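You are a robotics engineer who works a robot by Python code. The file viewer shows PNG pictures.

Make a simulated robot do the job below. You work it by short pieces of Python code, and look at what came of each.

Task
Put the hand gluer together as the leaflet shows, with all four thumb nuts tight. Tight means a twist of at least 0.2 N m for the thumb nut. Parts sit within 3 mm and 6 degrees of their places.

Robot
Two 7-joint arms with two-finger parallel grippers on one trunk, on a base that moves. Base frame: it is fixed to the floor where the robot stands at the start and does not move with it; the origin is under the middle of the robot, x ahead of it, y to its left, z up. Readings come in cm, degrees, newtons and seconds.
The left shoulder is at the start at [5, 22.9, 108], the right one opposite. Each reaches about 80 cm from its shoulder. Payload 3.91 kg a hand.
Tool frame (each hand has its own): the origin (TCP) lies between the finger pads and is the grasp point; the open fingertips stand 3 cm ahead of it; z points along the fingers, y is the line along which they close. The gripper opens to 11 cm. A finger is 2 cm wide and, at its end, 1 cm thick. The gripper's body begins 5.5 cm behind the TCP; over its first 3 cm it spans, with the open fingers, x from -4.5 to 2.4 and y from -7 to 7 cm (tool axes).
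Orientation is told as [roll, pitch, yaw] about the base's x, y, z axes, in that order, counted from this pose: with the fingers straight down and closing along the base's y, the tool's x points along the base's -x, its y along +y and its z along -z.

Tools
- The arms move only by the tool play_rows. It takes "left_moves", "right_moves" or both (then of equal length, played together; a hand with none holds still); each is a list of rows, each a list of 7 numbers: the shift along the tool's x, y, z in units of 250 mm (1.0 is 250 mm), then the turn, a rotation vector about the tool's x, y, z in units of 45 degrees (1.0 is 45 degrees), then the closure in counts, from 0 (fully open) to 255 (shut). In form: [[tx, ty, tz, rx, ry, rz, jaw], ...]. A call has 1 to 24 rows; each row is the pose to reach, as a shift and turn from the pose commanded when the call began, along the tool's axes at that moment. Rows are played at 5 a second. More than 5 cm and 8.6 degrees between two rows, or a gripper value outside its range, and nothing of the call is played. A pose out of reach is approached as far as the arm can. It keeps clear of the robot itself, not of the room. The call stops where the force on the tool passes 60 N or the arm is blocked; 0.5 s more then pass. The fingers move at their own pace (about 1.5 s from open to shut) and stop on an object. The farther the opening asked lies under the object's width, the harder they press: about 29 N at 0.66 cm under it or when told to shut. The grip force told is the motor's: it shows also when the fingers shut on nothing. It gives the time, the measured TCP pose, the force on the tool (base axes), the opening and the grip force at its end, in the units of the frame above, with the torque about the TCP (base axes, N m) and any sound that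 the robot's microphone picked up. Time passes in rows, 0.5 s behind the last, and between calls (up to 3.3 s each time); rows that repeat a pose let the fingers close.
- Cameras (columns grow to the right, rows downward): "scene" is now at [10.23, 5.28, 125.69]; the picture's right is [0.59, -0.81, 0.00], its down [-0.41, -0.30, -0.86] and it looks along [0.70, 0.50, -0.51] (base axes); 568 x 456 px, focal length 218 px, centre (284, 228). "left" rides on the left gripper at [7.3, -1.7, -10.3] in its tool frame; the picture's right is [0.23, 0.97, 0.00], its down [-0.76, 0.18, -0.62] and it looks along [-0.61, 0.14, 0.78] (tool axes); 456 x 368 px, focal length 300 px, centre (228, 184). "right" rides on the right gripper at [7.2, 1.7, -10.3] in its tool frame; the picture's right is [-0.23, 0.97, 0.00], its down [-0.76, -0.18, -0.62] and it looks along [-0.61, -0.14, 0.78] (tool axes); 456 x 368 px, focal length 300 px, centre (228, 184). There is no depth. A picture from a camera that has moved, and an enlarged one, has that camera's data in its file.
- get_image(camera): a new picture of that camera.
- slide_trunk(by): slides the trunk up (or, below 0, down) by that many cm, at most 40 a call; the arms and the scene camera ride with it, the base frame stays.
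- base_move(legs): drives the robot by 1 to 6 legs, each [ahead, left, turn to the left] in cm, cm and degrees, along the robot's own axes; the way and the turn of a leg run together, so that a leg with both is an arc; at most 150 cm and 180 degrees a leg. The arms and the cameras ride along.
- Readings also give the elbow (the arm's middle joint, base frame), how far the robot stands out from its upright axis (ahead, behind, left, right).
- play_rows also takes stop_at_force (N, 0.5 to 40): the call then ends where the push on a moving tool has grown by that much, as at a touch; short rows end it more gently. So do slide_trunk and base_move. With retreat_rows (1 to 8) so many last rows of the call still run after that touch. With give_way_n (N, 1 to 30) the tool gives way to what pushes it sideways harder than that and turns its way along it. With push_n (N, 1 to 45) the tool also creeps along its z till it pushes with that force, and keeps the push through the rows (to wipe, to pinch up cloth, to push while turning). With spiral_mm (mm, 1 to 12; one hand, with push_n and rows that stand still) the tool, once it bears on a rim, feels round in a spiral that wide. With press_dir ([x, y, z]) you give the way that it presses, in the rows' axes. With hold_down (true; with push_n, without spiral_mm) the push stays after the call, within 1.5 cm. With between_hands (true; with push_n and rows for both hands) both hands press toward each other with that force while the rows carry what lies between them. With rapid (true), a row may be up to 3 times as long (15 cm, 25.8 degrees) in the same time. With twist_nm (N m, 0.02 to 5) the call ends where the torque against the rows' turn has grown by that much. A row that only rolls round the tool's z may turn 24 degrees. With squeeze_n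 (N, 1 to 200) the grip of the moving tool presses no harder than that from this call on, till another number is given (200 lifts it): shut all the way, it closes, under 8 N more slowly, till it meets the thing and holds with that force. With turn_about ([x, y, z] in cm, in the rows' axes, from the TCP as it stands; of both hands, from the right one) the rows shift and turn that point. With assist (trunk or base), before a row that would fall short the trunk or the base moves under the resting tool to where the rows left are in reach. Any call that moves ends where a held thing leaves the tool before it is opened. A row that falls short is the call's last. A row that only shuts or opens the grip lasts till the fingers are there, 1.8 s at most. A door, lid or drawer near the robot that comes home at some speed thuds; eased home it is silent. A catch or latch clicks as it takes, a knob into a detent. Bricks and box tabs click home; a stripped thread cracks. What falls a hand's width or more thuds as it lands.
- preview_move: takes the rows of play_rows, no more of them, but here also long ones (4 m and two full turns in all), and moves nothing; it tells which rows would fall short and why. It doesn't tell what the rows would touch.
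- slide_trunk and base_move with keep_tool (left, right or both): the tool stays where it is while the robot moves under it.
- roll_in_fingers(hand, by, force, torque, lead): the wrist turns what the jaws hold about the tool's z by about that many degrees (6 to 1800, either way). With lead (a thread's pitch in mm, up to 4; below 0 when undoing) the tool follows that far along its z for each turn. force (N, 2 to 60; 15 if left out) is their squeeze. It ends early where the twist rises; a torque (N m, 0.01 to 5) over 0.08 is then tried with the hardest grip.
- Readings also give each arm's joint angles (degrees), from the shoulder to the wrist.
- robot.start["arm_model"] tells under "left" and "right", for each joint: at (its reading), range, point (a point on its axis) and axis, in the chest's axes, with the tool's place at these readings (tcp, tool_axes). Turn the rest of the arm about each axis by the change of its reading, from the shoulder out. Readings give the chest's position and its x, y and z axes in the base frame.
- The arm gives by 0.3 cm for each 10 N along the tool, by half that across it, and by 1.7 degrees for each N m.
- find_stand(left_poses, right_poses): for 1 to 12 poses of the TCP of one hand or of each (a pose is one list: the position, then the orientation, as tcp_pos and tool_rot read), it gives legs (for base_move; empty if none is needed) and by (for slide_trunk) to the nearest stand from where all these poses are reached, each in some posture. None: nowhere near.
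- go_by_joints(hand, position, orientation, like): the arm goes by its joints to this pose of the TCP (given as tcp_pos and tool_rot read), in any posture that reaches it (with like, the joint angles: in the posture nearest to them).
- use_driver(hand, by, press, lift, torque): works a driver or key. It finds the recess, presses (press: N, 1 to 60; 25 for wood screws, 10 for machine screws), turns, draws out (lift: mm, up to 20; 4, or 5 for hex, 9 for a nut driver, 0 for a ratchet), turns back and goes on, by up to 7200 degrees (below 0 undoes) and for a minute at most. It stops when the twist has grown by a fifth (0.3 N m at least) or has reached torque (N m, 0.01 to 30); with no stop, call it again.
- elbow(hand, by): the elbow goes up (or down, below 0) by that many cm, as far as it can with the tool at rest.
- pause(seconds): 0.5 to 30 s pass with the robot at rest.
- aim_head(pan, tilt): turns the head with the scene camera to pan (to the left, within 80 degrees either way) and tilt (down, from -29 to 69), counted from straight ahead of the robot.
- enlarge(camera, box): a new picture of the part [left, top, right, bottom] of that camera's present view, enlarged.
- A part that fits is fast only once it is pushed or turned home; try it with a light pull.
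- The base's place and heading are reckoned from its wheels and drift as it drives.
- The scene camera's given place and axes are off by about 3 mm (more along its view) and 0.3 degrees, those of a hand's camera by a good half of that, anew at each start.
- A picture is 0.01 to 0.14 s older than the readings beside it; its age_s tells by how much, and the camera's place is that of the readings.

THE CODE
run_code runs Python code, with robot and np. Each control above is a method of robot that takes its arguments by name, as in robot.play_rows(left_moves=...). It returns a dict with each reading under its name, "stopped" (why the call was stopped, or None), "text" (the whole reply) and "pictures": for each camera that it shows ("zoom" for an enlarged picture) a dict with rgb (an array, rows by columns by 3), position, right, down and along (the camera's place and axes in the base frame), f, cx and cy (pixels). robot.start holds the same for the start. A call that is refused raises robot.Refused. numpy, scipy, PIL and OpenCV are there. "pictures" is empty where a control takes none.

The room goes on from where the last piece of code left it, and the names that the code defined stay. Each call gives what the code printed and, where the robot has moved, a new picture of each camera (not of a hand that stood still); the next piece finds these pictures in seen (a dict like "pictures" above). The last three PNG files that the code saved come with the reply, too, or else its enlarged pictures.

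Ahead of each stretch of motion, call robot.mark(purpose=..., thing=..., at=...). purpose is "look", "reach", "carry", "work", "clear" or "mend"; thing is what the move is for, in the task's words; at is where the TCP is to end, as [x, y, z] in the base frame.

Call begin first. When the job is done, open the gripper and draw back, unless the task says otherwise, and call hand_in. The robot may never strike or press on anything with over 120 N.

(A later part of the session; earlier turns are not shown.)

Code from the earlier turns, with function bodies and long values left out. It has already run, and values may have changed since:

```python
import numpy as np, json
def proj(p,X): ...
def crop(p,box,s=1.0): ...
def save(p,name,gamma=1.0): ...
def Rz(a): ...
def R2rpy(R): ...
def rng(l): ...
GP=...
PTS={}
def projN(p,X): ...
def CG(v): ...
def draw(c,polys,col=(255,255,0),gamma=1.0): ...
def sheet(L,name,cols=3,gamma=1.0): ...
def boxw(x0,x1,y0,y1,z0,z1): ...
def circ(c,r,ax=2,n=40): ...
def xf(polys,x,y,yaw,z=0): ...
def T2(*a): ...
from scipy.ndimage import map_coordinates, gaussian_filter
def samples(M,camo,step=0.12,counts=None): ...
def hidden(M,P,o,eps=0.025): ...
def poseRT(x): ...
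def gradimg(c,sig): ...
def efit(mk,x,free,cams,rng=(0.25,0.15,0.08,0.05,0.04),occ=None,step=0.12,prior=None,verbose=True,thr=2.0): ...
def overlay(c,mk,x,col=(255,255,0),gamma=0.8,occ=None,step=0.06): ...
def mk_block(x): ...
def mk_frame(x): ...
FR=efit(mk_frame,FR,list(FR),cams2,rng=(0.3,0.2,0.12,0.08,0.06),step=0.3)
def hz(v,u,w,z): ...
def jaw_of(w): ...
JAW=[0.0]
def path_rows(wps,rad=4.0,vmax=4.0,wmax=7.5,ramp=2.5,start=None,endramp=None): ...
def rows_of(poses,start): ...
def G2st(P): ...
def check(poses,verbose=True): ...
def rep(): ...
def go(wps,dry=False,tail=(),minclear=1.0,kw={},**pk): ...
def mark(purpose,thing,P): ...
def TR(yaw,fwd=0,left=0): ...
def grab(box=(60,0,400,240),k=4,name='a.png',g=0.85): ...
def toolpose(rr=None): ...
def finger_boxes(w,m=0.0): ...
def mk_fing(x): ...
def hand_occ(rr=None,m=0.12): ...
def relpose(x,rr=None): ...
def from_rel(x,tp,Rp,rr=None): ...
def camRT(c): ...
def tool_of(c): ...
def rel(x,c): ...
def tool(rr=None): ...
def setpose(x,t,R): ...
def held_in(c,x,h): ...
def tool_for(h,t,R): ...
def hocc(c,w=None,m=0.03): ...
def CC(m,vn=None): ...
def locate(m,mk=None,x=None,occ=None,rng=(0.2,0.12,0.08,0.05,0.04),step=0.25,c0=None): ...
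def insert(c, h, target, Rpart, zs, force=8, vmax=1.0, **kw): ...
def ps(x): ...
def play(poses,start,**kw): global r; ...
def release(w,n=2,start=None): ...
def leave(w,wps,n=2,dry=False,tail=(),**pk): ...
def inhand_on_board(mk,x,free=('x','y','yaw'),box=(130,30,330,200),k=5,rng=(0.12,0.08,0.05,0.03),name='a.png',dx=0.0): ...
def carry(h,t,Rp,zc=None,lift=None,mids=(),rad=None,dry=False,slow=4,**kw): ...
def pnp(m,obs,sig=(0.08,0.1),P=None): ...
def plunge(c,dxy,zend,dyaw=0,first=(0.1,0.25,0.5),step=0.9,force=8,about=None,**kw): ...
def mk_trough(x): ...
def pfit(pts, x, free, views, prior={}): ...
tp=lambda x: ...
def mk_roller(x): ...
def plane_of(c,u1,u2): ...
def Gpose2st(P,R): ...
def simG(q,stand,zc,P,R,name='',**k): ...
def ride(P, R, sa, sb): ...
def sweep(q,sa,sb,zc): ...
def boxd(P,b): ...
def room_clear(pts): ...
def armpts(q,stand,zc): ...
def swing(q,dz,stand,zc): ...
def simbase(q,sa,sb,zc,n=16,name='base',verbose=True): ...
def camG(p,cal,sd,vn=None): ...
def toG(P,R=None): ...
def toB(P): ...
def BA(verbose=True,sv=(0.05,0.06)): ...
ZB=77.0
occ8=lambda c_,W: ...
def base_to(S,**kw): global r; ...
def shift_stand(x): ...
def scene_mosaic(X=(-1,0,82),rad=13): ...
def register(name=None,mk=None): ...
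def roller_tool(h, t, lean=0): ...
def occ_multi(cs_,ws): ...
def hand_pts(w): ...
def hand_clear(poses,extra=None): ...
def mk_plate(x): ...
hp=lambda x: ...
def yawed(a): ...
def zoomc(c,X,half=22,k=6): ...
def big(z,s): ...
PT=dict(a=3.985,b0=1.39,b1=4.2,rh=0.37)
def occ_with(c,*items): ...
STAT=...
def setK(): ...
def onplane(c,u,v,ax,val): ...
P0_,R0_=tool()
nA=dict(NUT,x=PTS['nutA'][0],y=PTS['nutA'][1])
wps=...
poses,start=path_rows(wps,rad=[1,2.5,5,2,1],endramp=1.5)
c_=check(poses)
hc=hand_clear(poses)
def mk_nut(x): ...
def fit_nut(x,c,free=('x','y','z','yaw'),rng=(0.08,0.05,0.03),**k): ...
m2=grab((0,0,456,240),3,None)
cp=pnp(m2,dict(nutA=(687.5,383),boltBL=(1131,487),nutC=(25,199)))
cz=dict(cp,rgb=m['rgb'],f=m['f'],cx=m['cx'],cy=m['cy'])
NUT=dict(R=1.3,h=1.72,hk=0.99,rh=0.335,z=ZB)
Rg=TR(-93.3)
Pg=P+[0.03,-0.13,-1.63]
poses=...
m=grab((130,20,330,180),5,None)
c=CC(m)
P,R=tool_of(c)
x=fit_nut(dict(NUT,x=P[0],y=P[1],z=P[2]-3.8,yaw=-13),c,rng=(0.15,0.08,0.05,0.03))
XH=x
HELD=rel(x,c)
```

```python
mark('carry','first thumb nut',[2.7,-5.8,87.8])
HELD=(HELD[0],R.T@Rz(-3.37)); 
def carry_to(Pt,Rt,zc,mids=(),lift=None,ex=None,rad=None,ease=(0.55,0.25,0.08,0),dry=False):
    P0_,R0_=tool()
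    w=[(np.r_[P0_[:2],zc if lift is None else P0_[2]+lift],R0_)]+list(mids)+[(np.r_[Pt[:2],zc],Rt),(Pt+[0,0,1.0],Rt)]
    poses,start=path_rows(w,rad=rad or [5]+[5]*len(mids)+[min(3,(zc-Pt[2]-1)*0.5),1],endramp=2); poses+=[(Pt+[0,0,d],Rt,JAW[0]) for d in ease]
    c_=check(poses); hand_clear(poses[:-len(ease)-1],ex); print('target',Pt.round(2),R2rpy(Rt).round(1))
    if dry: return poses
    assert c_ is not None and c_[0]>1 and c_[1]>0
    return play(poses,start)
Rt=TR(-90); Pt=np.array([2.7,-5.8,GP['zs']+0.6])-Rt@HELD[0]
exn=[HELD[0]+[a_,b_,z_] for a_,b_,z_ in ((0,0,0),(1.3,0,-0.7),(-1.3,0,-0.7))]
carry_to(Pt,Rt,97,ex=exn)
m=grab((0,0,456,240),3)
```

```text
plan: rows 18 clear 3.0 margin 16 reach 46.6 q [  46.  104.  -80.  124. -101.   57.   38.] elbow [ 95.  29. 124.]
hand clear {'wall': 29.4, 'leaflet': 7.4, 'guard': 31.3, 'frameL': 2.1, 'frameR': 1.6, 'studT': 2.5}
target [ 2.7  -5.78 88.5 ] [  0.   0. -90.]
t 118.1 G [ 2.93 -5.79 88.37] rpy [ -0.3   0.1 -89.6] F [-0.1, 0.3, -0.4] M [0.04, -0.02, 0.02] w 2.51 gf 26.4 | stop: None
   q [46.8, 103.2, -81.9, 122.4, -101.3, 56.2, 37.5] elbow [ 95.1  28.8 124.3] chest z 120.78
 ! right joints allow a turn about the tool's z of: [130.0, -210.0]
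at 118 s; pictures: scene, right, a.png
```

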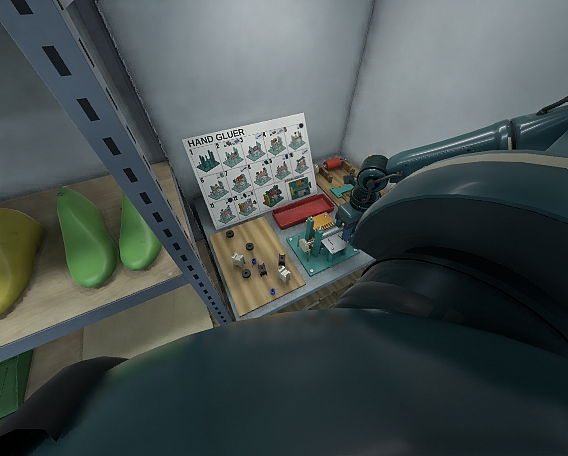

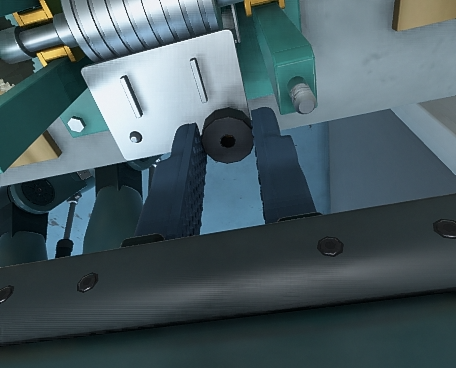

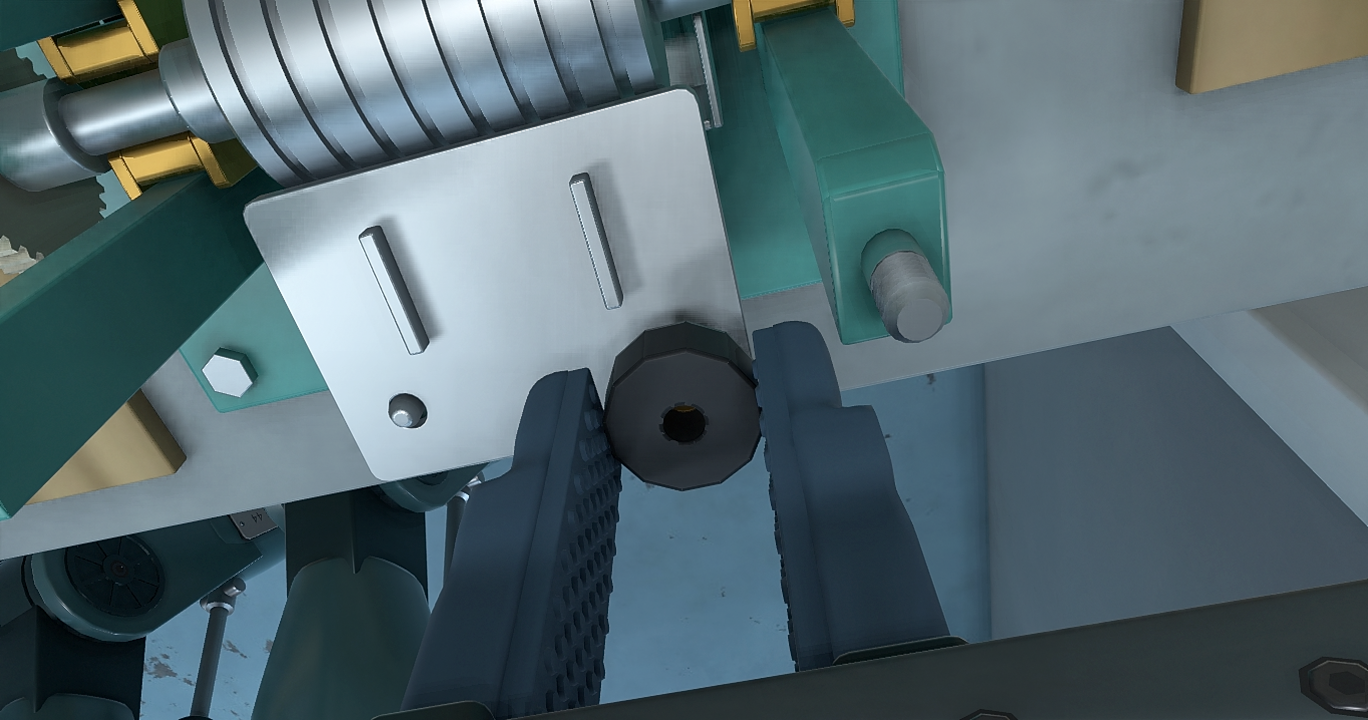

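```python
c=pnp(m,dict(tL=(401.5,417),fFR=(919,319),boltFL=(226.5,374))); xh=held_in(c,XH,HELD); print(ps(xh))
TABO=(dict(occ=[(-4.05,4.05,-7.25,-1.55,82.85,83.4)]),{}); STAT.append(TABO)
c2=locate(m,c0=c,occ=occ_with(c,(dict(occc=[((0,0,0),2,1.4,0,1.8)]),xh),*STAT),rng=(0.08,0.05,0.04),step=0.1); print(ps(held_in(c2,XH,HELD)))
xp=efit(mk_plate,dict(PT,b1=4.21,x=0,y=-5.8,z=83.32,rx=0,ry=0,yaw=0),['x','y','z','rx','yaw'],[c],rng=(0.15,0.08,0.04,0.02),step=0.08,occ=occ_with(c,(dict(occc=[((0,0,0),2,1.4,0,1.8)]),xh)))
```

```text
pnp [-0.08 -0.12 -0.05 -0.01 -0.03 -0.03] {'tL': [-0.1, -0.1], 'fFR': [0.0, -0.1], 'boltFL': [-0.0, 0.3]}
{'x': 2.848, 'y': -5.665, 'z': 84.47, 'rx': 0.112, 'ry': 0.618, 'yaw': 0.421}
{'x': -0.026, 'y': -0.012, 'z': 85.114, 'rx': -0.011, 'ry': -0.004, 'yaw': 0.15} n 596 med 0.48
{'x': 2.859, 'y': -5.661, 'z': 84.355, 'rx': 0.123, 'ry': 0.622, 'yaw': 0.271}
{'x': 0.017, 'y': -5.823, 'z': 83.274, 'rx': -4.25, 'yaw': 0.776} n 244 med 0.36
at 118 s; pictures: none, as the robot has not moved
```

```python
z0=tool_of(c)[0][2]
plunge(c,(-0.15,-0.135),z0-(xh['z']-83.5),first=(0.0,0.05,0.15,0.3),step=0.15,force=3)
def tableview(): return None
m=grab((0,0,456,240),3); print(ps(held_in(CC(m),XH,HELD)))
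```

```text
plan: rows 9 clear 2.9 margin 21 reach 33.2 q [  46.  102.  -83.  122. -103.   55.   39.] elbow [ 95.  30. 124.]
t 120.5 G [ 2.69 -5.76 87.48] rpy [ -0.2   0.1 -89.7] F [0.4, -0.3, 0.3] M [0.02, -0.03, 0.0] w 2.51 gf 26.8 | stop: stopped in row 9 (right hand): the force on the tool changed by as much as was asked; the commanded pose now lies on the row's line, as far along as the tool got
   q [46.0, 102.3, -82.6, 122.1, -102.7, 55.1, 38.6] elbow [ 95.1  29.4 123.9] chest z 120.78
 ! right joints allow a turn about the tool's z of: [130.0, -210.0]
 ! stopped in row 9 (right hand): the force on the tool changed by as much as was asked; the commanded pose now lies on the row's line, as far along as the tool got
{'x': 2.682, 'y': -5.771, 'z': 83.618, 'rx': 0.183, 'ry': 0.462, 'yaw': 0.373}
at 121 s; pictures: scene, right, a.png
```

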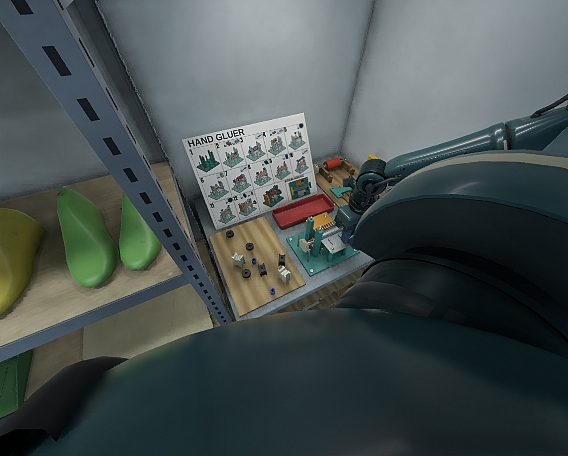

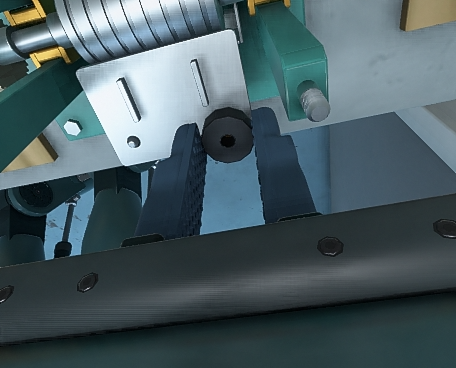

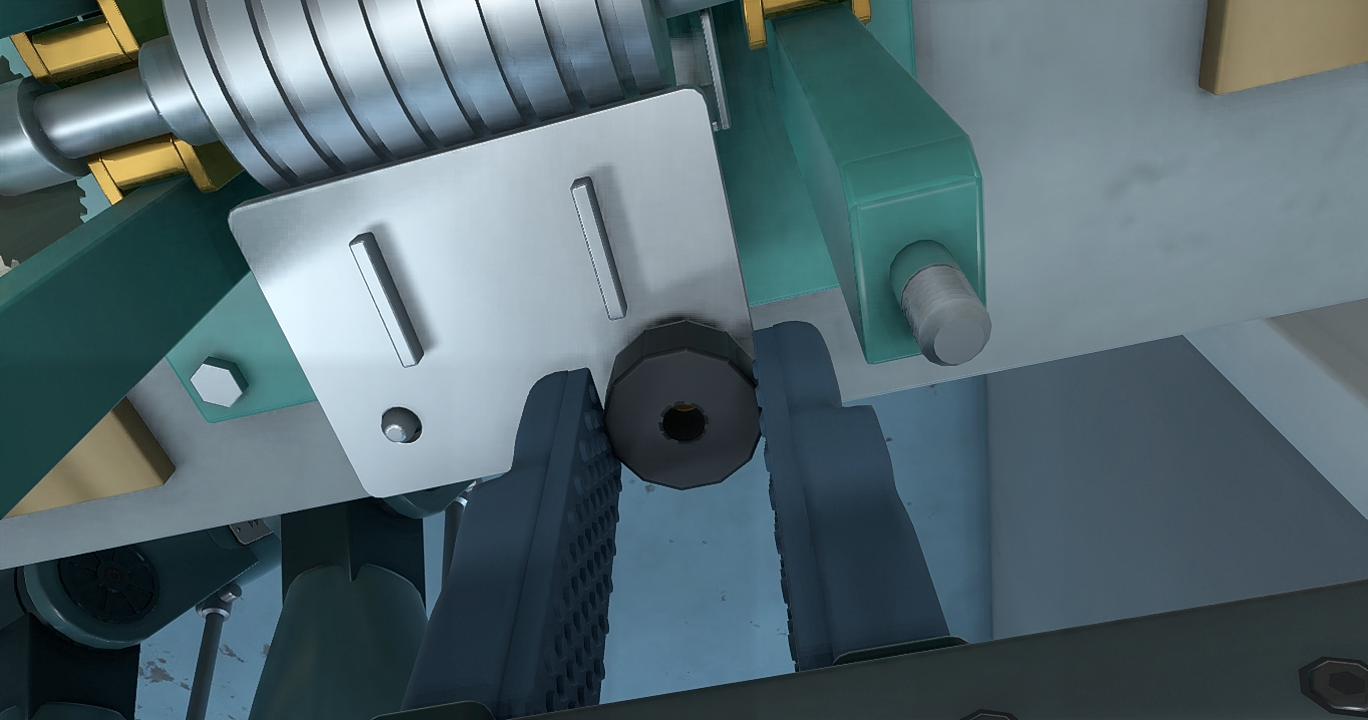

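```python
mark('work','first thumb nut',[2.7,-5.8,87.2])
r=robot.roll_in_fingers(hand='right',by=1800,lead=1.0,torque=0.3); rep()
JAW[0]=jaw_of(r['right_width'])
m=grab((0,0,456,240),3)
```

```text
t 180.1 G [ 2.38 -5.77 87.34] rpy [-1.000e-01 -1.000e-01  1.613e+02] F [-4.8, 0.0, 0.7] M [-0.02, -0.08, 0.16] w 8.93 gf 0.0 | stop: None
   q [20.1, 103.8, -61.1, 122.2, -101.1, 48.9, 149.9] elbow [ 94.3  31.4 126.3] chest z 120.78
 ! fingers rolled: 707.0
 ! strokes: 6
at 180 s; pictures: scene, right, a.png
```

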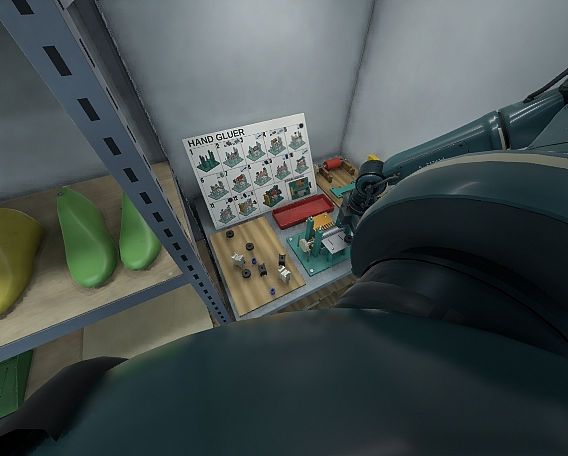

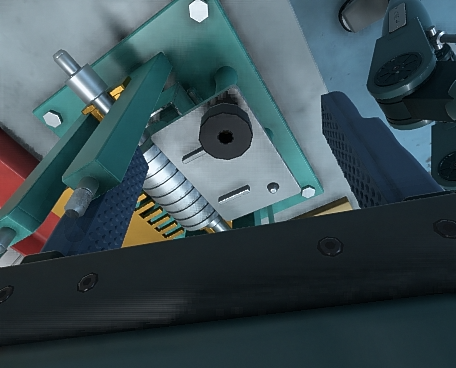

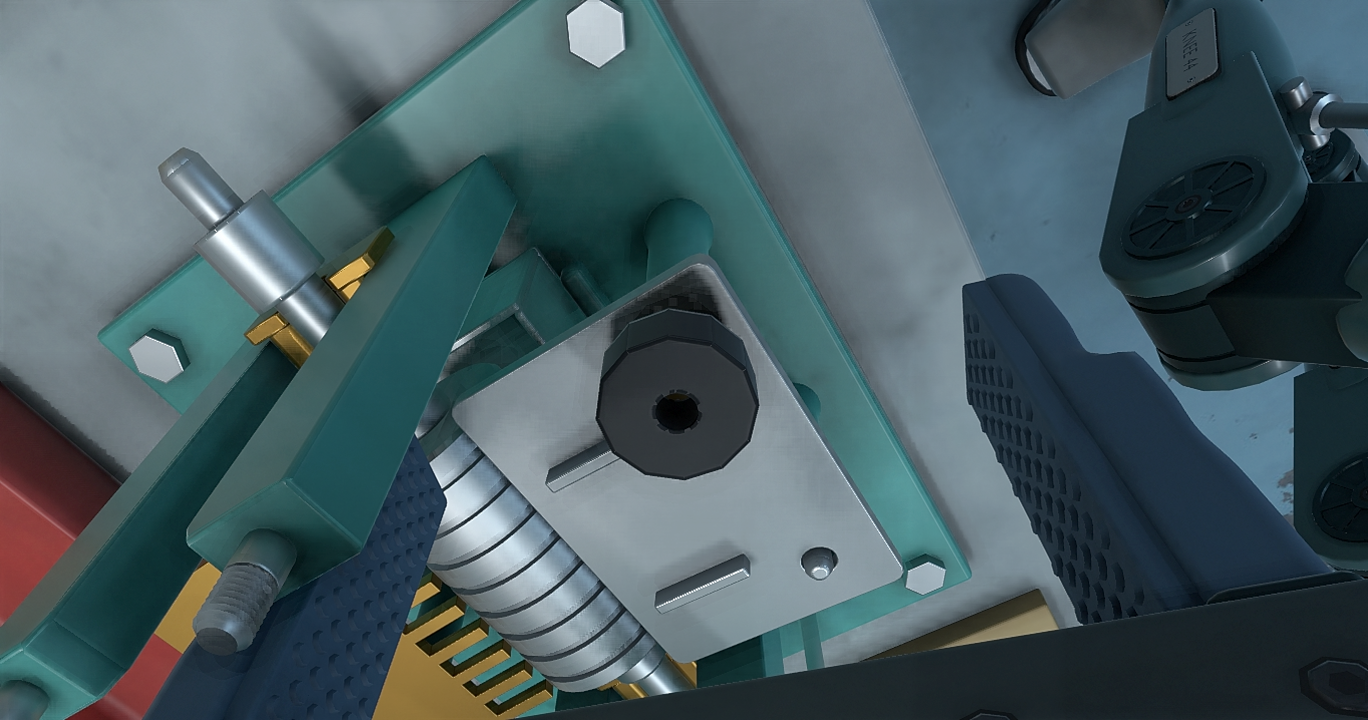

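```python
print(r['text']); print([k for k in r.keys()])
c=pnp(m,dict(tL=(821,571),fFR=(214,640),boltFL=(925.5,577),boltFR=(595.5,32),boltBR=(153,357)))
x=fit_nut(dict(NUT,x=2.7,y=-5.8,z=83.45,yaw=0),c,rng=(0.15,0.08,0.05,0.03))
xp=efit(mk_plate,dict(PT,b1=4.21,x=0,y=-5.8,z=83.32,rx=0,ry=0,yaw=0),['x','y','z','rx','yaw'],[c],rng=(0.15,0.08,0.04,0.02),step=0.08,occ=occ_with(c,(dict(occc=[((0,0,0),2,1.4,0,1.8)]),x)))
print(tool_of(c)[0])
```

```text
time: 180.1
left_tcp_pos: [7.07, 37.0, 126.75]
left_tool_rot: [0.0, 0.0, 94.1]
left_force: [0.4, 0.0, -0.4]
left_mean force: [-0.12, -0.09, -0.02]
left_moment: [0.02, -0.03, 0.02]
left_width: 11.0
left_grip_force: 0.1
left_joint angles: [-4.8, 114.3, 39.1, 109.1, 126.2, -110.2, 35.5]
left_elbow: [-6.14, 12.34, 134.74]
right_tcp_pos: [88.33, 36.19, 87.43]
right_tool_rot: [-0.1, -0.2, 150.8]
right_force: [-4.8, 0.0, 0.7]
right_mean force: [-2.65, -0.01, 0.06]
right_moment: [-0.02, -0.08, 0.16]
right_width: 8.93
right_grip_force: 0.0
right_joint angles: [20.1, 103.8, -61.1, 122.2, -101.1, 48.9, 149.9]
right_elbow: [98.07, 15.96, 126.28]
trunk travel left (down, up): [-42.6, 7.7]
robot x, y, heading: [44.98, 8.61, 94.1]
stands out: [36.0, 29.5, 57.8, 59.5]
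chest position: [45.08, 8.21, 120.78]
chest axes: [[-0.0685, 0.9976, 0.0], [-0.9976, -0.0685, -0.0004], [-0.0004, 0.0, 1.0]]
head pan, tilt: [-41.9, 49.9]
fingers rolled: 707.0
strokes: 6
['stopped', 'text', 'time', 'left_tcp_pos', 'left_tool_rot', 'left_force', 'left_mean force', 'left_moment', 'left_width', 'left_grip_force', 'left_joint angles', 'left_elbow', 'right_tcp_pos', 'right_tool_rot', 'right_force', 'right_mean force', 'right_moment', 'right_width', 'right_grip_force', 'right_joint angles', 'right_elbow', 'trunk travel left (down, up)', 'robot x, y, heading', 'stands out', 'chest position', 'chest axes', 'head pan, tilt', 'fingers rolled', 'strokes', 'pictures']
pnp [-0.05 -0.08  0.01  0.02 -0.    0.03] {'tL': [-0.5, 0.2], 'fFR': [0.1, -0.0], 'boltFL': [-0.3, 0.6], 'boltFR': [-0.1, -3.4], 'boltBR': [0.6, 0.3]}
{'x': 2.651, 'y': -5.764, 'z': 83.366, 'yaw': -11.632}
{'x': -0.035, 'y': -5.774, 'z': 83.236, 'rx': -3.291, 'yaw': 0.599} n 248 med 0.12
[ 2.45348467 -5.75987411 87.28049021]
at 180 s; pictures: none, as the robot has not moved
```

```python
mark('work','first thumb nut',[2.7,-5.8,87.1])
r=robot.play_rows(right_moves=[[0,0,0,0,0,0,jaw_of(3.5)]]); JAW[0]=jaw_of(3.5); rep()
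m=grab((0,0,456,240),3)
```

```text
t 181.1 G [ 2.58 -5.8  87.47] rpy [-1.000e-01 -1.000e-01  1.611e+02] F [0.0, 0.0, 0.1] M [0.0, -0.02, 0.02] w 3.51 gf 0.0 | stop: None
   q [20.1, 104.0, -61.1, 122.2, -101.1, 48.9, 150.1] elbow [ 94.4  31.3 126.2] chest z 120.78
 ! right joints allow a turn about the tool's z of: [20.0, -320.0]
at 181 s; pictures: scene, right, a.png
```

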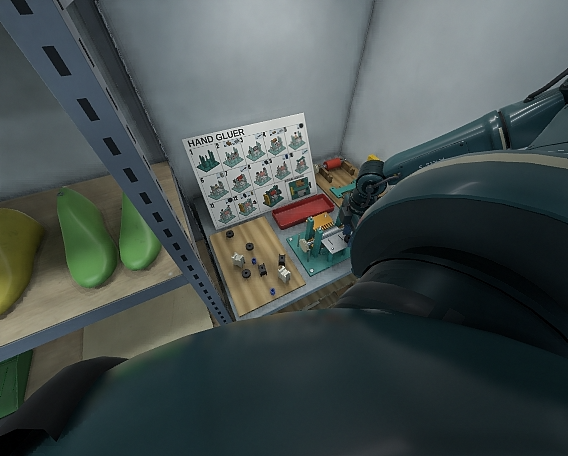

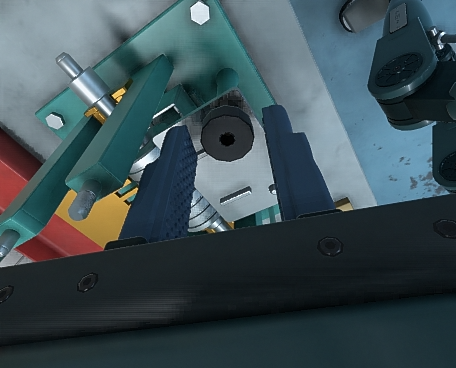

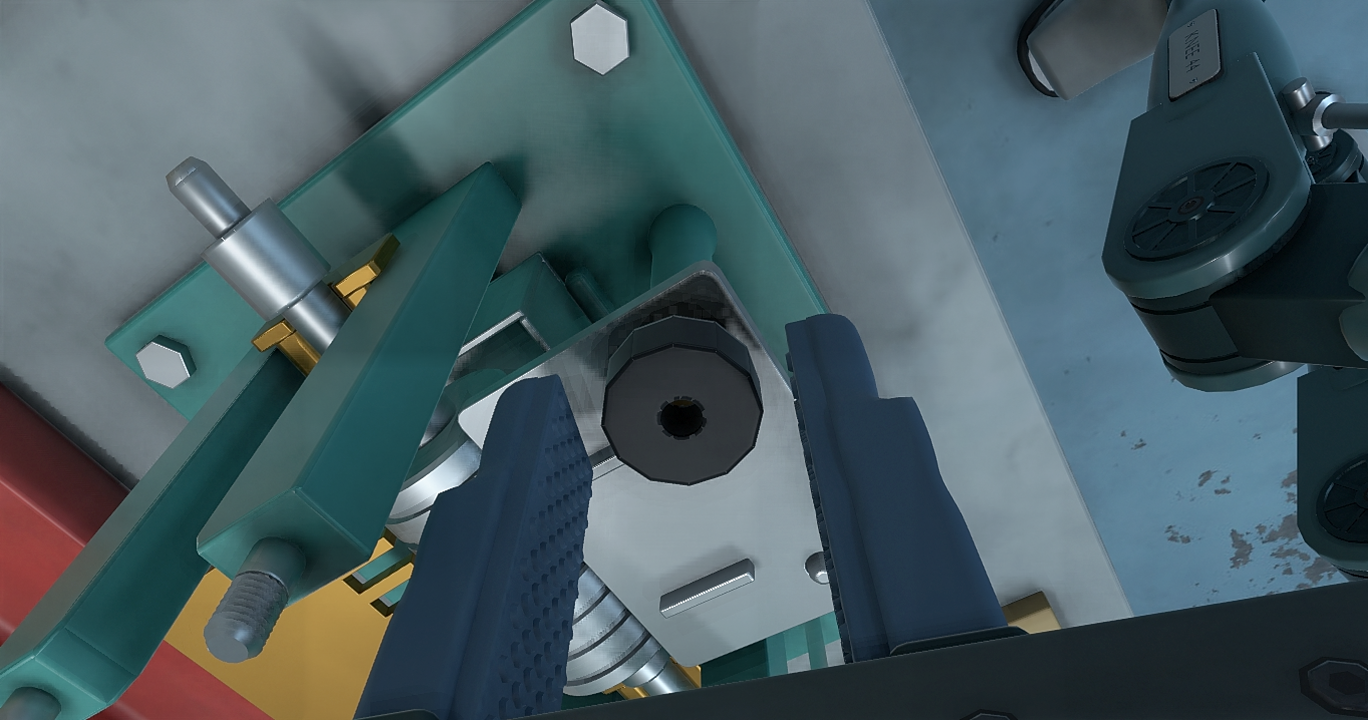

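```python
def nut_in_tool(z0=3.9,name=None):
    m=grab((170,70,290,190),6,None); c=CC(m); P,R=tool_of(c); t=P+R@[0,0,z0]
    x=fit_nut(dict(NUT,x=t[0],y=t[1],z=t[2],yaw=R2rpy(R)[2]%30-10),c,rng=(0.2,0.1,0.05,0.03)); h=rel(x,c)[0]
    dy=(x['yaw']-R2rpy(R)[2]+15)%30-15; print('nut in tool',h.round(3),'flats off %.1f'%dy)
    if name: save(overlay(c,mk_nut,x,gamma=0.6,occ=hocc(c)),name)
    return h,dy
def rollrows(a,n,jaw,shift=(0,0,0)): return [[shift[0]/25,shift[1]/25,shift[2]/25,0,0,a*(i+1)/n/45,jaw] for i in range(n)]
WO=jaw_of(3.3); WC=jaw_of(1.6)
def back(a,shift=None):
    global r
    if shift is not None and np.linalg.norm(shift)>0:
        s=list(np.array(shift)/25); pre=[s+[0,0,0,WO]]
    else: s=[0,0,0]; pre=[[0,0,0,0,0,0,WO]]
    n=int(np.ceil(a/23.9)); rows=pre+[s+[0,0,-a*(i+1)/n/45,WO] for i in range(n)]; rows+=[rows[-1][:6]+[WC]]
    r=robot.play_rows(right_moves=[[float(v) for v in w] for w in rows]); JAW[0]=WC
def forth(a,per=20,tw=0.3):
    global r
    y0=r['right_tool_rot'][2]
    r=robot.play_rows(right_moves=rollrows(a,int(np.ceil(a/per)),WC),twist_nm=tw)
    d=(y0-r['right_tool_rot'][2])%360; d=d-360 if d>340 else d
    print('t',r['time'],'turned %.0f'%d,'F',r['right_force'],'M',r['right_moment'],'w',r['right_width'],'gf',r['right_grip_force'],'z',r['right_tcp_pos'][2],'|',r['stopped']); return d
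h,dy=nut_in_tool()
back(120,shift=[h[0],h[1],h[2]-3.8]); rep()
h,dy=nut_in_tool()
d=forth(120)
```

```text
{'x': 2.642, 'y': -5.804, 'z': 83.548, 'yaw': -11.523}
nut in tool [ 0.061 -0.008  3.92 ] flats off 7.4
t 183.4 G [ 2.68 -5.76 87.31] rpy [  0.   -0.2 -78.6] F [-0.9, -0.9, -0.2] M [-0.01, 0.06, 0.03] w 2.45 gf 24.7 | stop: None
   q [14.0, 104.5, -56.2, 121.8, -100.2, 47.6, 29.9] elbow [ 94.3  32.  126.8] chest z 120.78
 ! right joints allow a turn about the tool's z of: [140.0, -200.0]
{'x': 2.692, 'y': -5.77, 'z': 83.522, 'yaw': 18.308}
nut in tool [0.007 0.005 3.793] flats off 6.9
t 185.0 turned 120 F [-1.6, 0.4, -0.1] M [0.08, -0.03, 0.04] w 2.45 gf 24.4 z 87.17 | None
at 185 s; pictures: scene, right, 637_zoom.png, 638_zoom.png, 639_zoom.png
```

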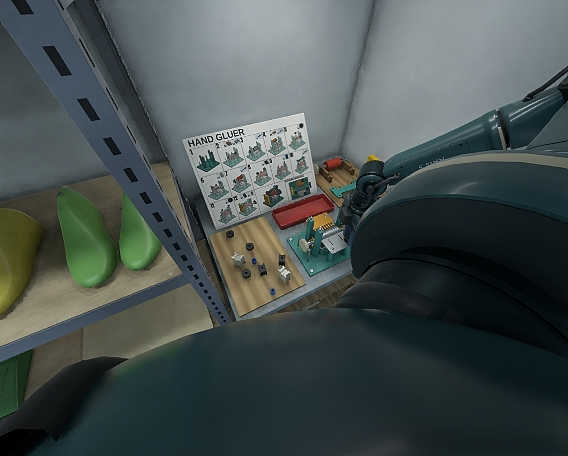

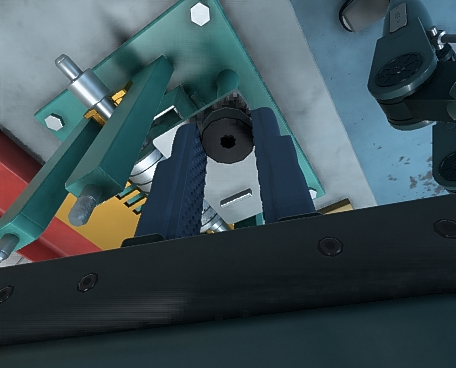

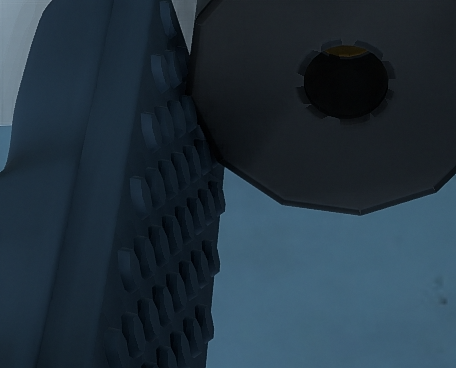

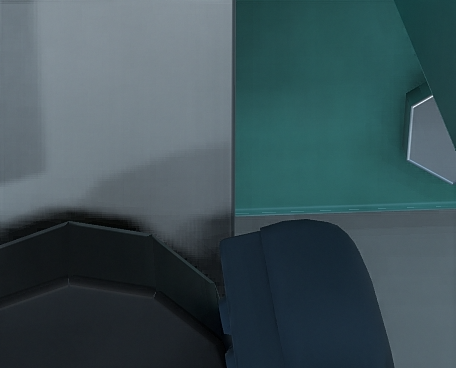

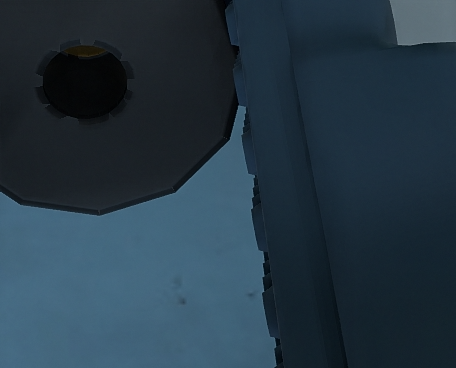

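```python
for i in range(4):
    back(120,shift=[0,0,0.03]); d=forth(120,per=15)
    if r['stopped']: break
m=grab((0,0,456,240),3); print(r['text'][-600:])
```

```text
t 189.7 turned 120 F [0.6, -0.6, 0.5] M [-0.03, 0.03, 0.03] w 2.33 gf 28.9 z 87.11 | None
t 194.8 turned 120 F [-1.1, 0.0, -2.2] M [-0.04, -0.05, 0.01] w 2.46 gf 24.7 z 87.14 | None
t 200.0 turned 120 F [-2.4, 1.8, 0.9] M [0.03, 0.04, 0.04] w 2.46 gf 25.8 z 87.33 | None
t 205.1 turned 120 F [-2.8, -0.3, 0.1] M [0.04, 0.04, 0.04] w 2.32 gf 28.0 z 87.12 | None
.18, 87.12]
right_tool_rot: [0.1, -0.1, 150.8]
right_force: [-2.8, -0.3, 0.1]
right_moment: [0.04, 0.04, 0.04]
right_width: 2.32
right_grip_force: 28.0
right_joint angles: [15.3, 104.2, -57.5, 121.6, -100.5, 47.6, 149.8]
right_elbow: [97.86, 16.47, 126.51]
right joints allow a turn about the tool's z of: [20.0, -320.0]
trunk travel left (down, up): [-42.6, 7.7]
robot x, y, heading: [44.98, 8.61, 94.1]
stands out: [36.0, 29.5, 57.8, 59.5]
chest position: [45.07, 8.21, 120.58]
chest axes: [[-0.0686, 0.9976, -0.0001], [-0.9976, -0.0686, -0.0004], [-0.0004, 0.0, 1.0]]
head pan, tilt: [-41.9, 49.9]
at 205 s; pictures: scene, a.png
```

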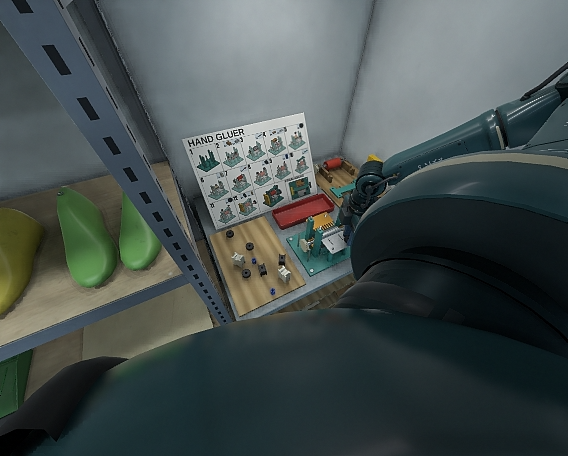

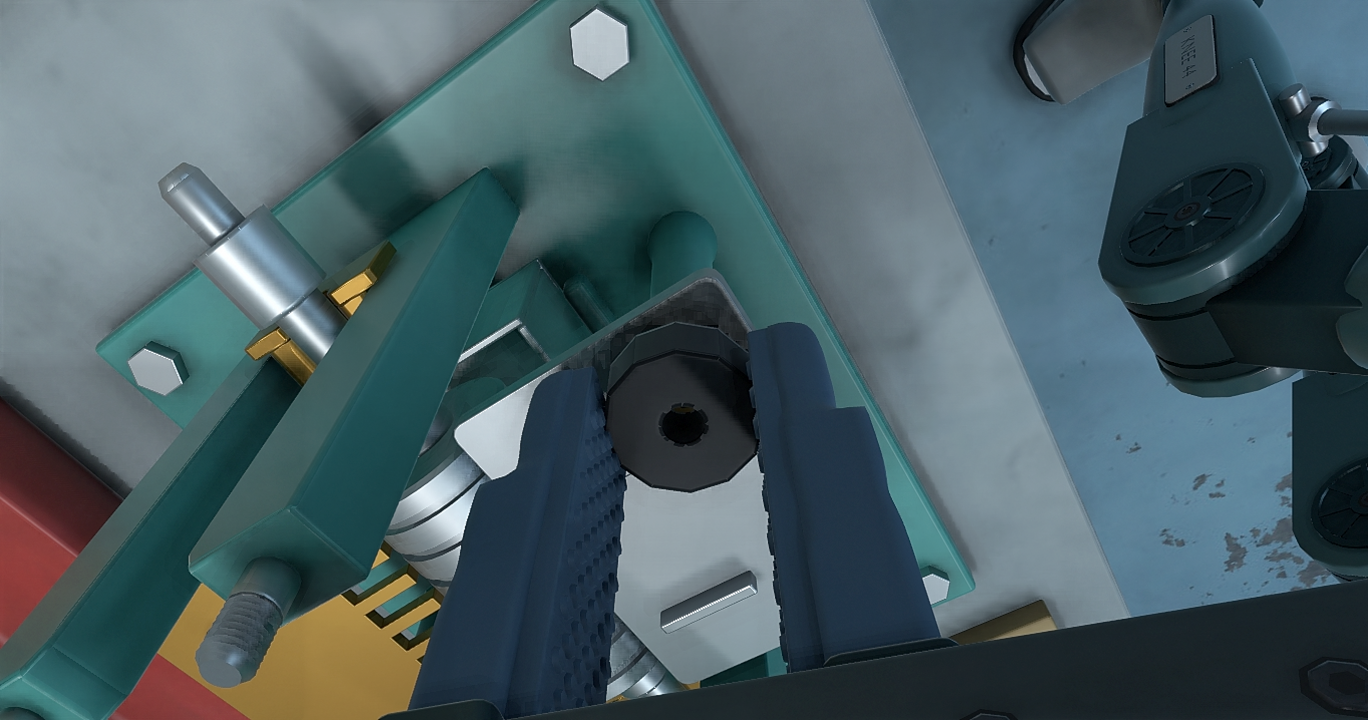

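```python
def nut_state(obs,stud=(2.7,-5.8),plate=True):
    c=pnp(m,obs)
    c=locate(m,c0=c,occ=occ_with(c,(dict(occc=[((*stud,0),2,1.4,83.3,85.4)]),{}),*STAT),rng=(0.06,0.04),step=0.1) if False else c
    Z=grab((170,70,290,190),6,None); cz=dict(c,rgb=Z['rgb'],f=Z['f'],cx=Z['cx'],cy=Z['cy'])
    x=fit_nut(dict(NUT,x=stud[0],y=stud[1],z=83.4,yaw=0),cz,rng=(0.15,0.08,0.05,0.03))
    x2=fit_nut(dict(x,x=stud[0],y=stud[1],yaw=x['yaw']-10),cz,free=('z','yaw'),rng=(0.15,0.08,0.05,0.03))
    if plate: xp=efit(mk_plate,dict(PT,b1=4.21,x=0,y=-5.8,z=83.3,rx=-1.5,ry=0,yaw=0),['x','y','z','rx','yaw'],[c],rng=(0.15,0.08,0.04,0.02),step=0.08,occ=occ_with(c,(dict(occc=[((0,0,0),2,1.4,0,1.8)]),x),(dict(occ=[(5.1,6.5,-3.3,-1.2,77,89.7)]),{})))
    return c
c=nut_state(dict(fFR=(219,672),boltFR=(600,43),boltBR=(152,369)))
print(tool_of(c)[0])
c=locate(m,c0=c,occ=occ_with(c,(dict(occc=[((2.7,-5.8,0),2,1.4,83.3,85.4)]),{}),*STAT),rng=(0.08,0.05,0.04),step=0.1); print(tool_of(c)[0])
save(overlay(overlay(c,mk_frame,FR,occ=occ_with(c,*STAT),step=0.15),mk_plate,dict(PT,b1=4.21,x=0,y=-5.8,z=83.3),(255,0,0),1),'a.png')
```

```text
pnp [-0.06 -0.16 -0.06  0.04  0.09 -0.08] {'fFR': [-0.1, 0.0], 'boltFR': [-0.3, -0.6], 'boltBR': [0.7, 0.5]}
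{'x': 2.669, 'y': -5.779, 'z': 83.227, 'yaw': -11.478}
{'z': 83.291, 'yaw': -9.869}
{'x': 0.006, 'y': -5.81, 'z': 83.296, 'rx': -2.291, 'yaw': 1.221} n 28 med 0.04
[ 2.65544897 -5.76073138 86.99180442]
{'x': -0.05, 'y': 0.031, 'z': 84.913, 'rx': -0.104, 'ry': -0.101, 'yaw': 0.236} n 1007 med 0.59
[ 2.68525452 -5.80673402 87.06401508]
at 205 s; pictures: a.png
```

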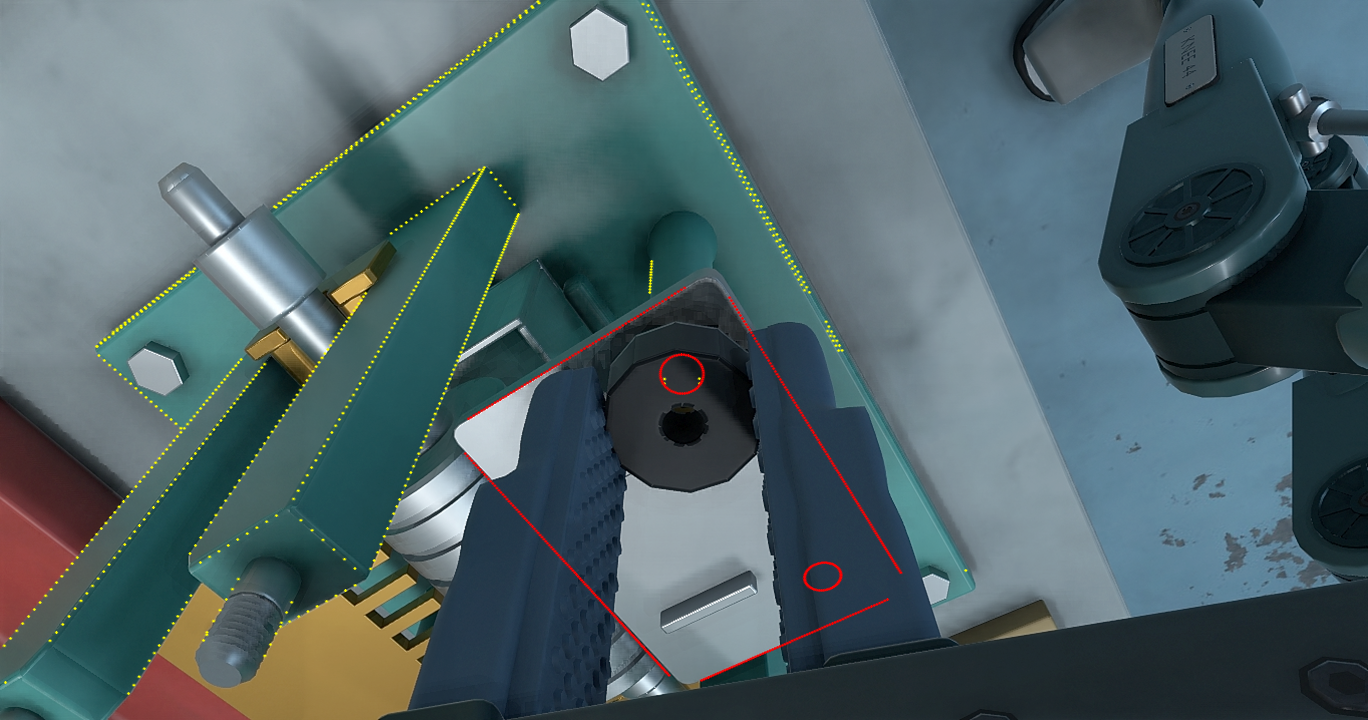

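```python
for i in range(3):
    back(120); d=forth(120,per=10)
    if r['stopped']: break
print(r['text'][-900:])
```

```text
t 210.6 turned 120 F [-1.0, -1.4, -0.6] M [0.01, 0.0, 0.11] w 2.48 gf 24.4 z 87.03 | None
t 218.5 turned 120 F [-2.8, 2.4, -0.6] M [-0.01, -0.04, 0.27] w 2.33 gf 27.8 z 87.03 | None
t 222.9 turned 38 F [-0.3, 0.8, 1.0] M [-0.03, 0.03, -0.16] w 2.34 gf 27.0 z 87.09 | stopped in row 5 (right hand): the torque grew by the amount asked; the commanded pose is now the measured one
_moment: [0.0, 0.01, 0.0]
left_width: 11.0
left_grip_force: 0.1
left_joint angles: [-4.7, 114.6, 39.2, 108.7, 126.5, -110.4, 35.4]
left_elbow: [-5.89, 12.35, 133.98]
right_tcp_pos: [88.56, 36.27, 87.09]
right_tool_rot: [-0.2, -0.1, -127.5]
right_force: [-0.3, 0.8, 1.0]
right_moment: [-0.03, 0.03, -0.16]
right_width: 2.34
right_grip_force: 27.0
right_joint angles: [13.4, 105.0, -55.7, 121.7, -99.5, 47.0, 67.6]
right_elbow: [97.86, 16.44, 126.63]
right joints allow a turn about the tool's z of: [100.0, -240.0]
trunk travel left (down, up): [-42.4, 7.9]
robot x, y, heading: [44.98, 8.61, 94.1]
stands out: [36.0, 29.5, 57.7, 59.4]
chest position: [45.16, 8.32, 120.38]
chest axes: [[-0.0684, 0.9977, 0.0], [-0.9977, -0.0684, -0.0002], [-0.0002, 0.0, 1.0]]
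head pan, tilt: [-41.9, 49.9]
stopped in row 5 (right hand): the torque grew by the amount asked; the commanded pose is now the measured one
at 223 s; pictures: scene, right
```

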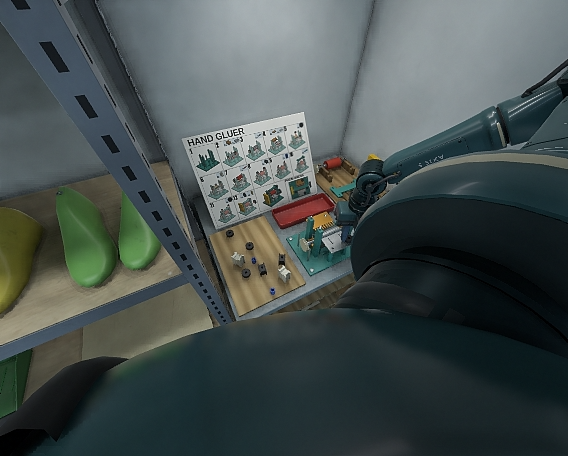

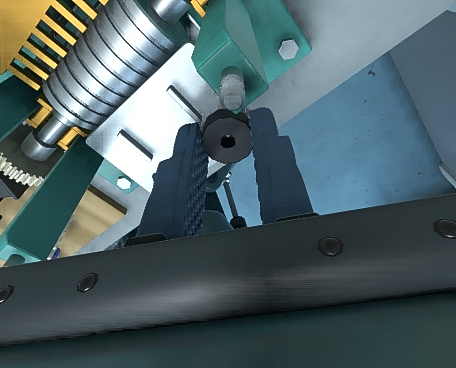

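```python
P0_,R0_=tool()
mark('clear','first thumb nut',P0_+[0,0,9])
pre,start=release(3.4,1); play(pre,start)
P0_,R0_=tool(); y0=R2rpy(R0_)[2]
nB=dict(NUT,x=PTS['nutB'][0],y=PTS['nutB'][1]); 
cs=CG('H3'); xb=fit_nut(nB,cs,free=('x','y','yaw'),rng=(0.1,0.06,0.04)); psi=(xb['yaw']-14+15)%30-15+14; print(psi)
Rg=TR(psi); Pg=np.array([nB['x'],nB['y'],ZB+0.8+3])
mark('reach','second thumb nut',Pg)
wps=[(P0_+[0,0,3],R0_),(P0_+[-0.5,0,9],TR(y0+25)),([-21,8,95],TR(psi-30),jaw_of(3.6)),(Pg+[0,0,6],Rg),(Pg+[0,0,2.6],Rg)]
poses,start=path_rows(wps,rad=[1,2.5,5,2,1],endramp=1.5); poses+=[(Pg+[0,0,d],Rg,poses[-1][2]) for d in (2.1,1.8,1.7)]
c_=check(poses); hc=hand_clear(poses)
```

```text
t 223.5 G [ 2.7  -5.84 87.31] rpy [  -0.2   -0.3 -116.9] F [0.4, 0.5, 0.1] M [-0.03, 0.02, 0.03] w 3.44 gf 0.0 | stop: None
   q [13.3, 105.0, -55.6, 121.7, -99.5, 47.0, 67.6] elbow [ 94.   31.9 126.6] chest z 120.38
 ! right joints allow a turn about the tool's z of: [100.0, -240.0]
{'x': -23.033, 'y': 9.407, 'yaw': 25.414}
25.414028016957687
plan: rows 24 clear 3.7 margin 8 reach 45.1 q [  41.   41.  -55.   93. -125.   90.  -61.] elbow [ 79.  46. 103.]
hand clear {'wall': 27.3, 'leaflet': 10.1, 'guard': 28.5, 'frameL': 1.6, 'frameR': 2.1, 'studT': 1.7}
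at 224 s; pictures: scene, right
```

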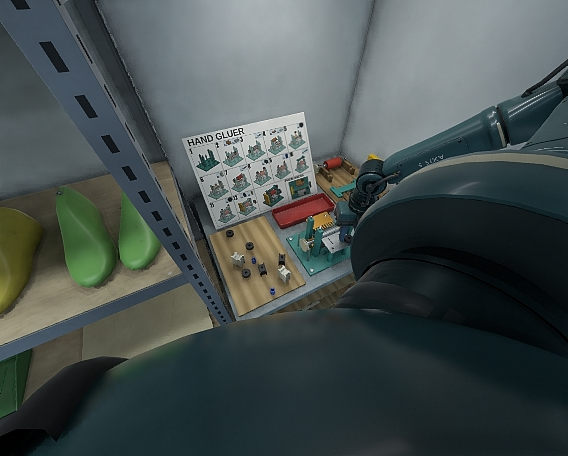

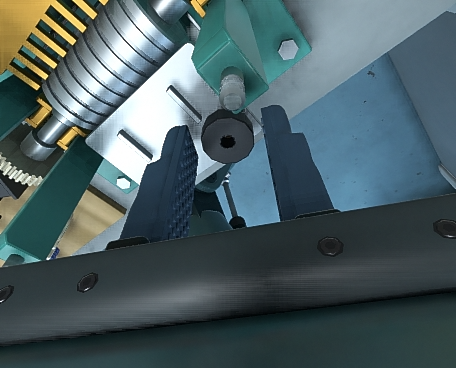

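```python
psi=-34.6; Rg=TR(psi)
wps=[(P0_+[0,0,3],R0_),(P0_+[-0.5,0,9],TR(y0+12)),([-21,8,95],TR(psi-12),jaw_of(3.6)),(Pg+[0,0,6],Rg),(Pg+[0,0,2.6],Rg)]
poses,start=path_rows(wps,rad=[1,2.5,5,2,1],endramp=1.5); poses+=[(Pg+[0,0,d],Rg,poses[-1][2]) for d in (2.1,1.8,1.7)]
c_=check(poses); hc=hand_clear(poses); assert c_[1]>2 and hc['frameL']>0.8
play(poses,start)
def nut_grab():
    global r,XH,HELD
    m=grab((170,70,290,190),6,None); c=CC(m); P,R=tool_of(c); t=P+[0,0,-5.45]
    x=fit_nut(dict(NUT,x=t[0],y=t[1],z=t[2],yaw=R2rpy(R)[2]%30-10),c,rng=(0.3,0.2,0.1,0.05,0.03))
    save(overlay(c,mk_nut,x,gamma=0.6,occ=hocc(c)),'a.png'); d=np.array([x['x'],x['y'],x['z']+3.8])-P; print('offset',d.round(3))
    return c,x,d
c,x,d=nut_grab()
```

```text
plan: rows 17 clear 3.1 margin 7 reach 45.1 q [  38.   39.  -50.   93. -127.   92.   -2.] elbow [ 79.  46. 102.]
hand clear {'wall': 27.3, 'leaflet': 10.2, 'guard': 28.5, 'frameL': 1.6, 'frameR': 2.5, 'studT': 1.7}
t 227.2 G [-23.11   9.22  82.26] rpy [ -0.2  -0.1 -34.3] F [0.6, 0.8, -0.2] M [0.03, -0.01, 0.0] w 3.52 gf 0.0 | stop: None
   q [42.5, 41.9, -57.4, 92.0, -123.2, 88.3, -0.7] elbow [ 78.9  46.7 103.4] chest z 120.45
 ! right joints allow a turn about the tool's z of: [200.0, -180.0]
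{'x': -23.166, 'y': 9.296, 'z': 77.017, 'yaw': 22.998}
offset [-0.054  0.075 -1.445]
at 227 s; pictures: scene, right, a.png
```

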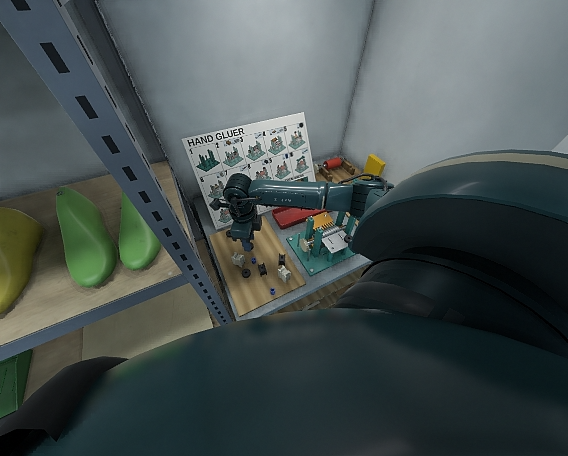

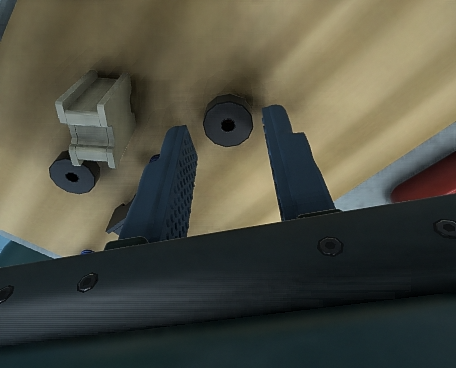

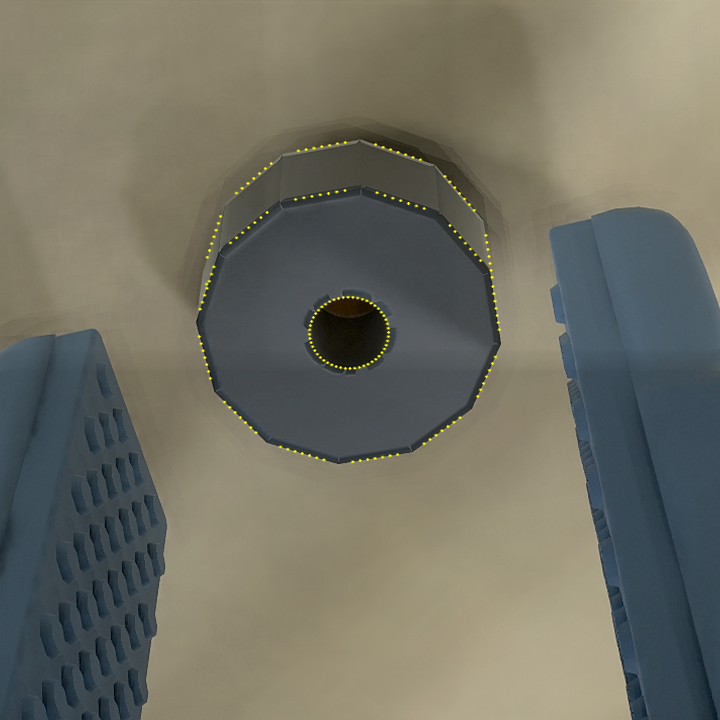

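```python
HW=grab((30,50,270,210),5,None); cHW=pnp(HW,dict(nutB=tuple(proj(CC(HW),[x['x'],x['y'],x['z']+1.72]))))
def nut_take(c,x,d,dz=0.0):
    global XH,HELD
    P,R=tool_of(c); y=R2rpy(R)[2]; Rg=TR(y+(x['yaw']-y+15)%30-15); Pg=P+d+[0,0,dz]; D=-(d[2]+dz)
    poses=[(np.r_[Pg[:2],P[2]-D*f],Rg,jaw_of(w)) for f,w in ((0.12,3.6),(0.37,3.5),(0.68,3.4),(0.92,3.3),(1,3.2))]+[(Pg,Rg,jaw_of(1.6))]
    play(poses,(P,R))
    m=grab((170,70,290,190),6,None); c=CC(m); P,R=tool_of(c)
    XH=fit_nut(dict(NUT,x=P[0],y=P[1],z=P[2]-3.8,yaw=x['yaw']-10),c,rng=(0.15,0.08,0.05,0.03)); HELD=rel(XH,c); print('in hand',HELD[0].round(3))
nut_take(c,x,d,dz=-0.05)
mark('carry','second thumb nut',[2.7,5.8,87.6])
Rt=TR(14); Pt=np.array([2.7,5.8,GP['zs']+0.65])-Rt@HELD[0]
carry_to(Pt,Rt,96.3,ex=exn)
m=grab((0,0,456,240),3)
```

```text
pnp [ 0.13  0.03  0.   -0.01  0.03  0.01] {'nutB': [0.1, 0.0]}
t 228.8 G [-23.11   9.29  80.81] rpy [  0.2  -0.  -37. ] F [0.4, 0.0, -0.4] M [0.04, 0.0, -0.01] w 2.41 gf 24.3 | stop: None
   q [41.6, 40.9, -57.9, 90.2, -124.9, 86.6, 1.5] elbow [ 78.9  46.6 103. ] chest z 120.45
 ! right joints allow a turn about the tool's z of: [200.0, -180.0]
{'x': -23.043, 'y': 9.257, 'z': 77.015, 'yaw': 22.881}
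in hand [-6.900e-02  2.000e-03  3.792e+00]
plan: rows 18 clear 3.7 margin 11 reach 45.3 q [ 31.  85. -51. 101. -98.  71. -74.] elbow [ 94.  36. 118.]
hand clear {'wall': 29.7, 'leaflet': 10.6, 'guard': 28.7, 'frameL': 3.0, 'frameR': 1.2, 'studT': 9.8}
target [ 2.63  5.78 88.47] [ 0.  0. 14.]
t 232.7 G [ 2.65  6.   88.39] rpy [-0.2 -0.1 13.6] F [-0.1, -0.3, -0.1] M [-0.01, 0.0, 0.03] w 2.41 gf 25.0 | stop: None
   q [34.9, 84.8, -55.2, 100.2, -98.2, 71.3, -73.9] elbow [ 93.5  35.8 117.3] chest z 120.49
 ! right joints allow a turn about the tool's z of: [240.0, -90.0]
at 233 s; pictures: scene, right, a.png
```

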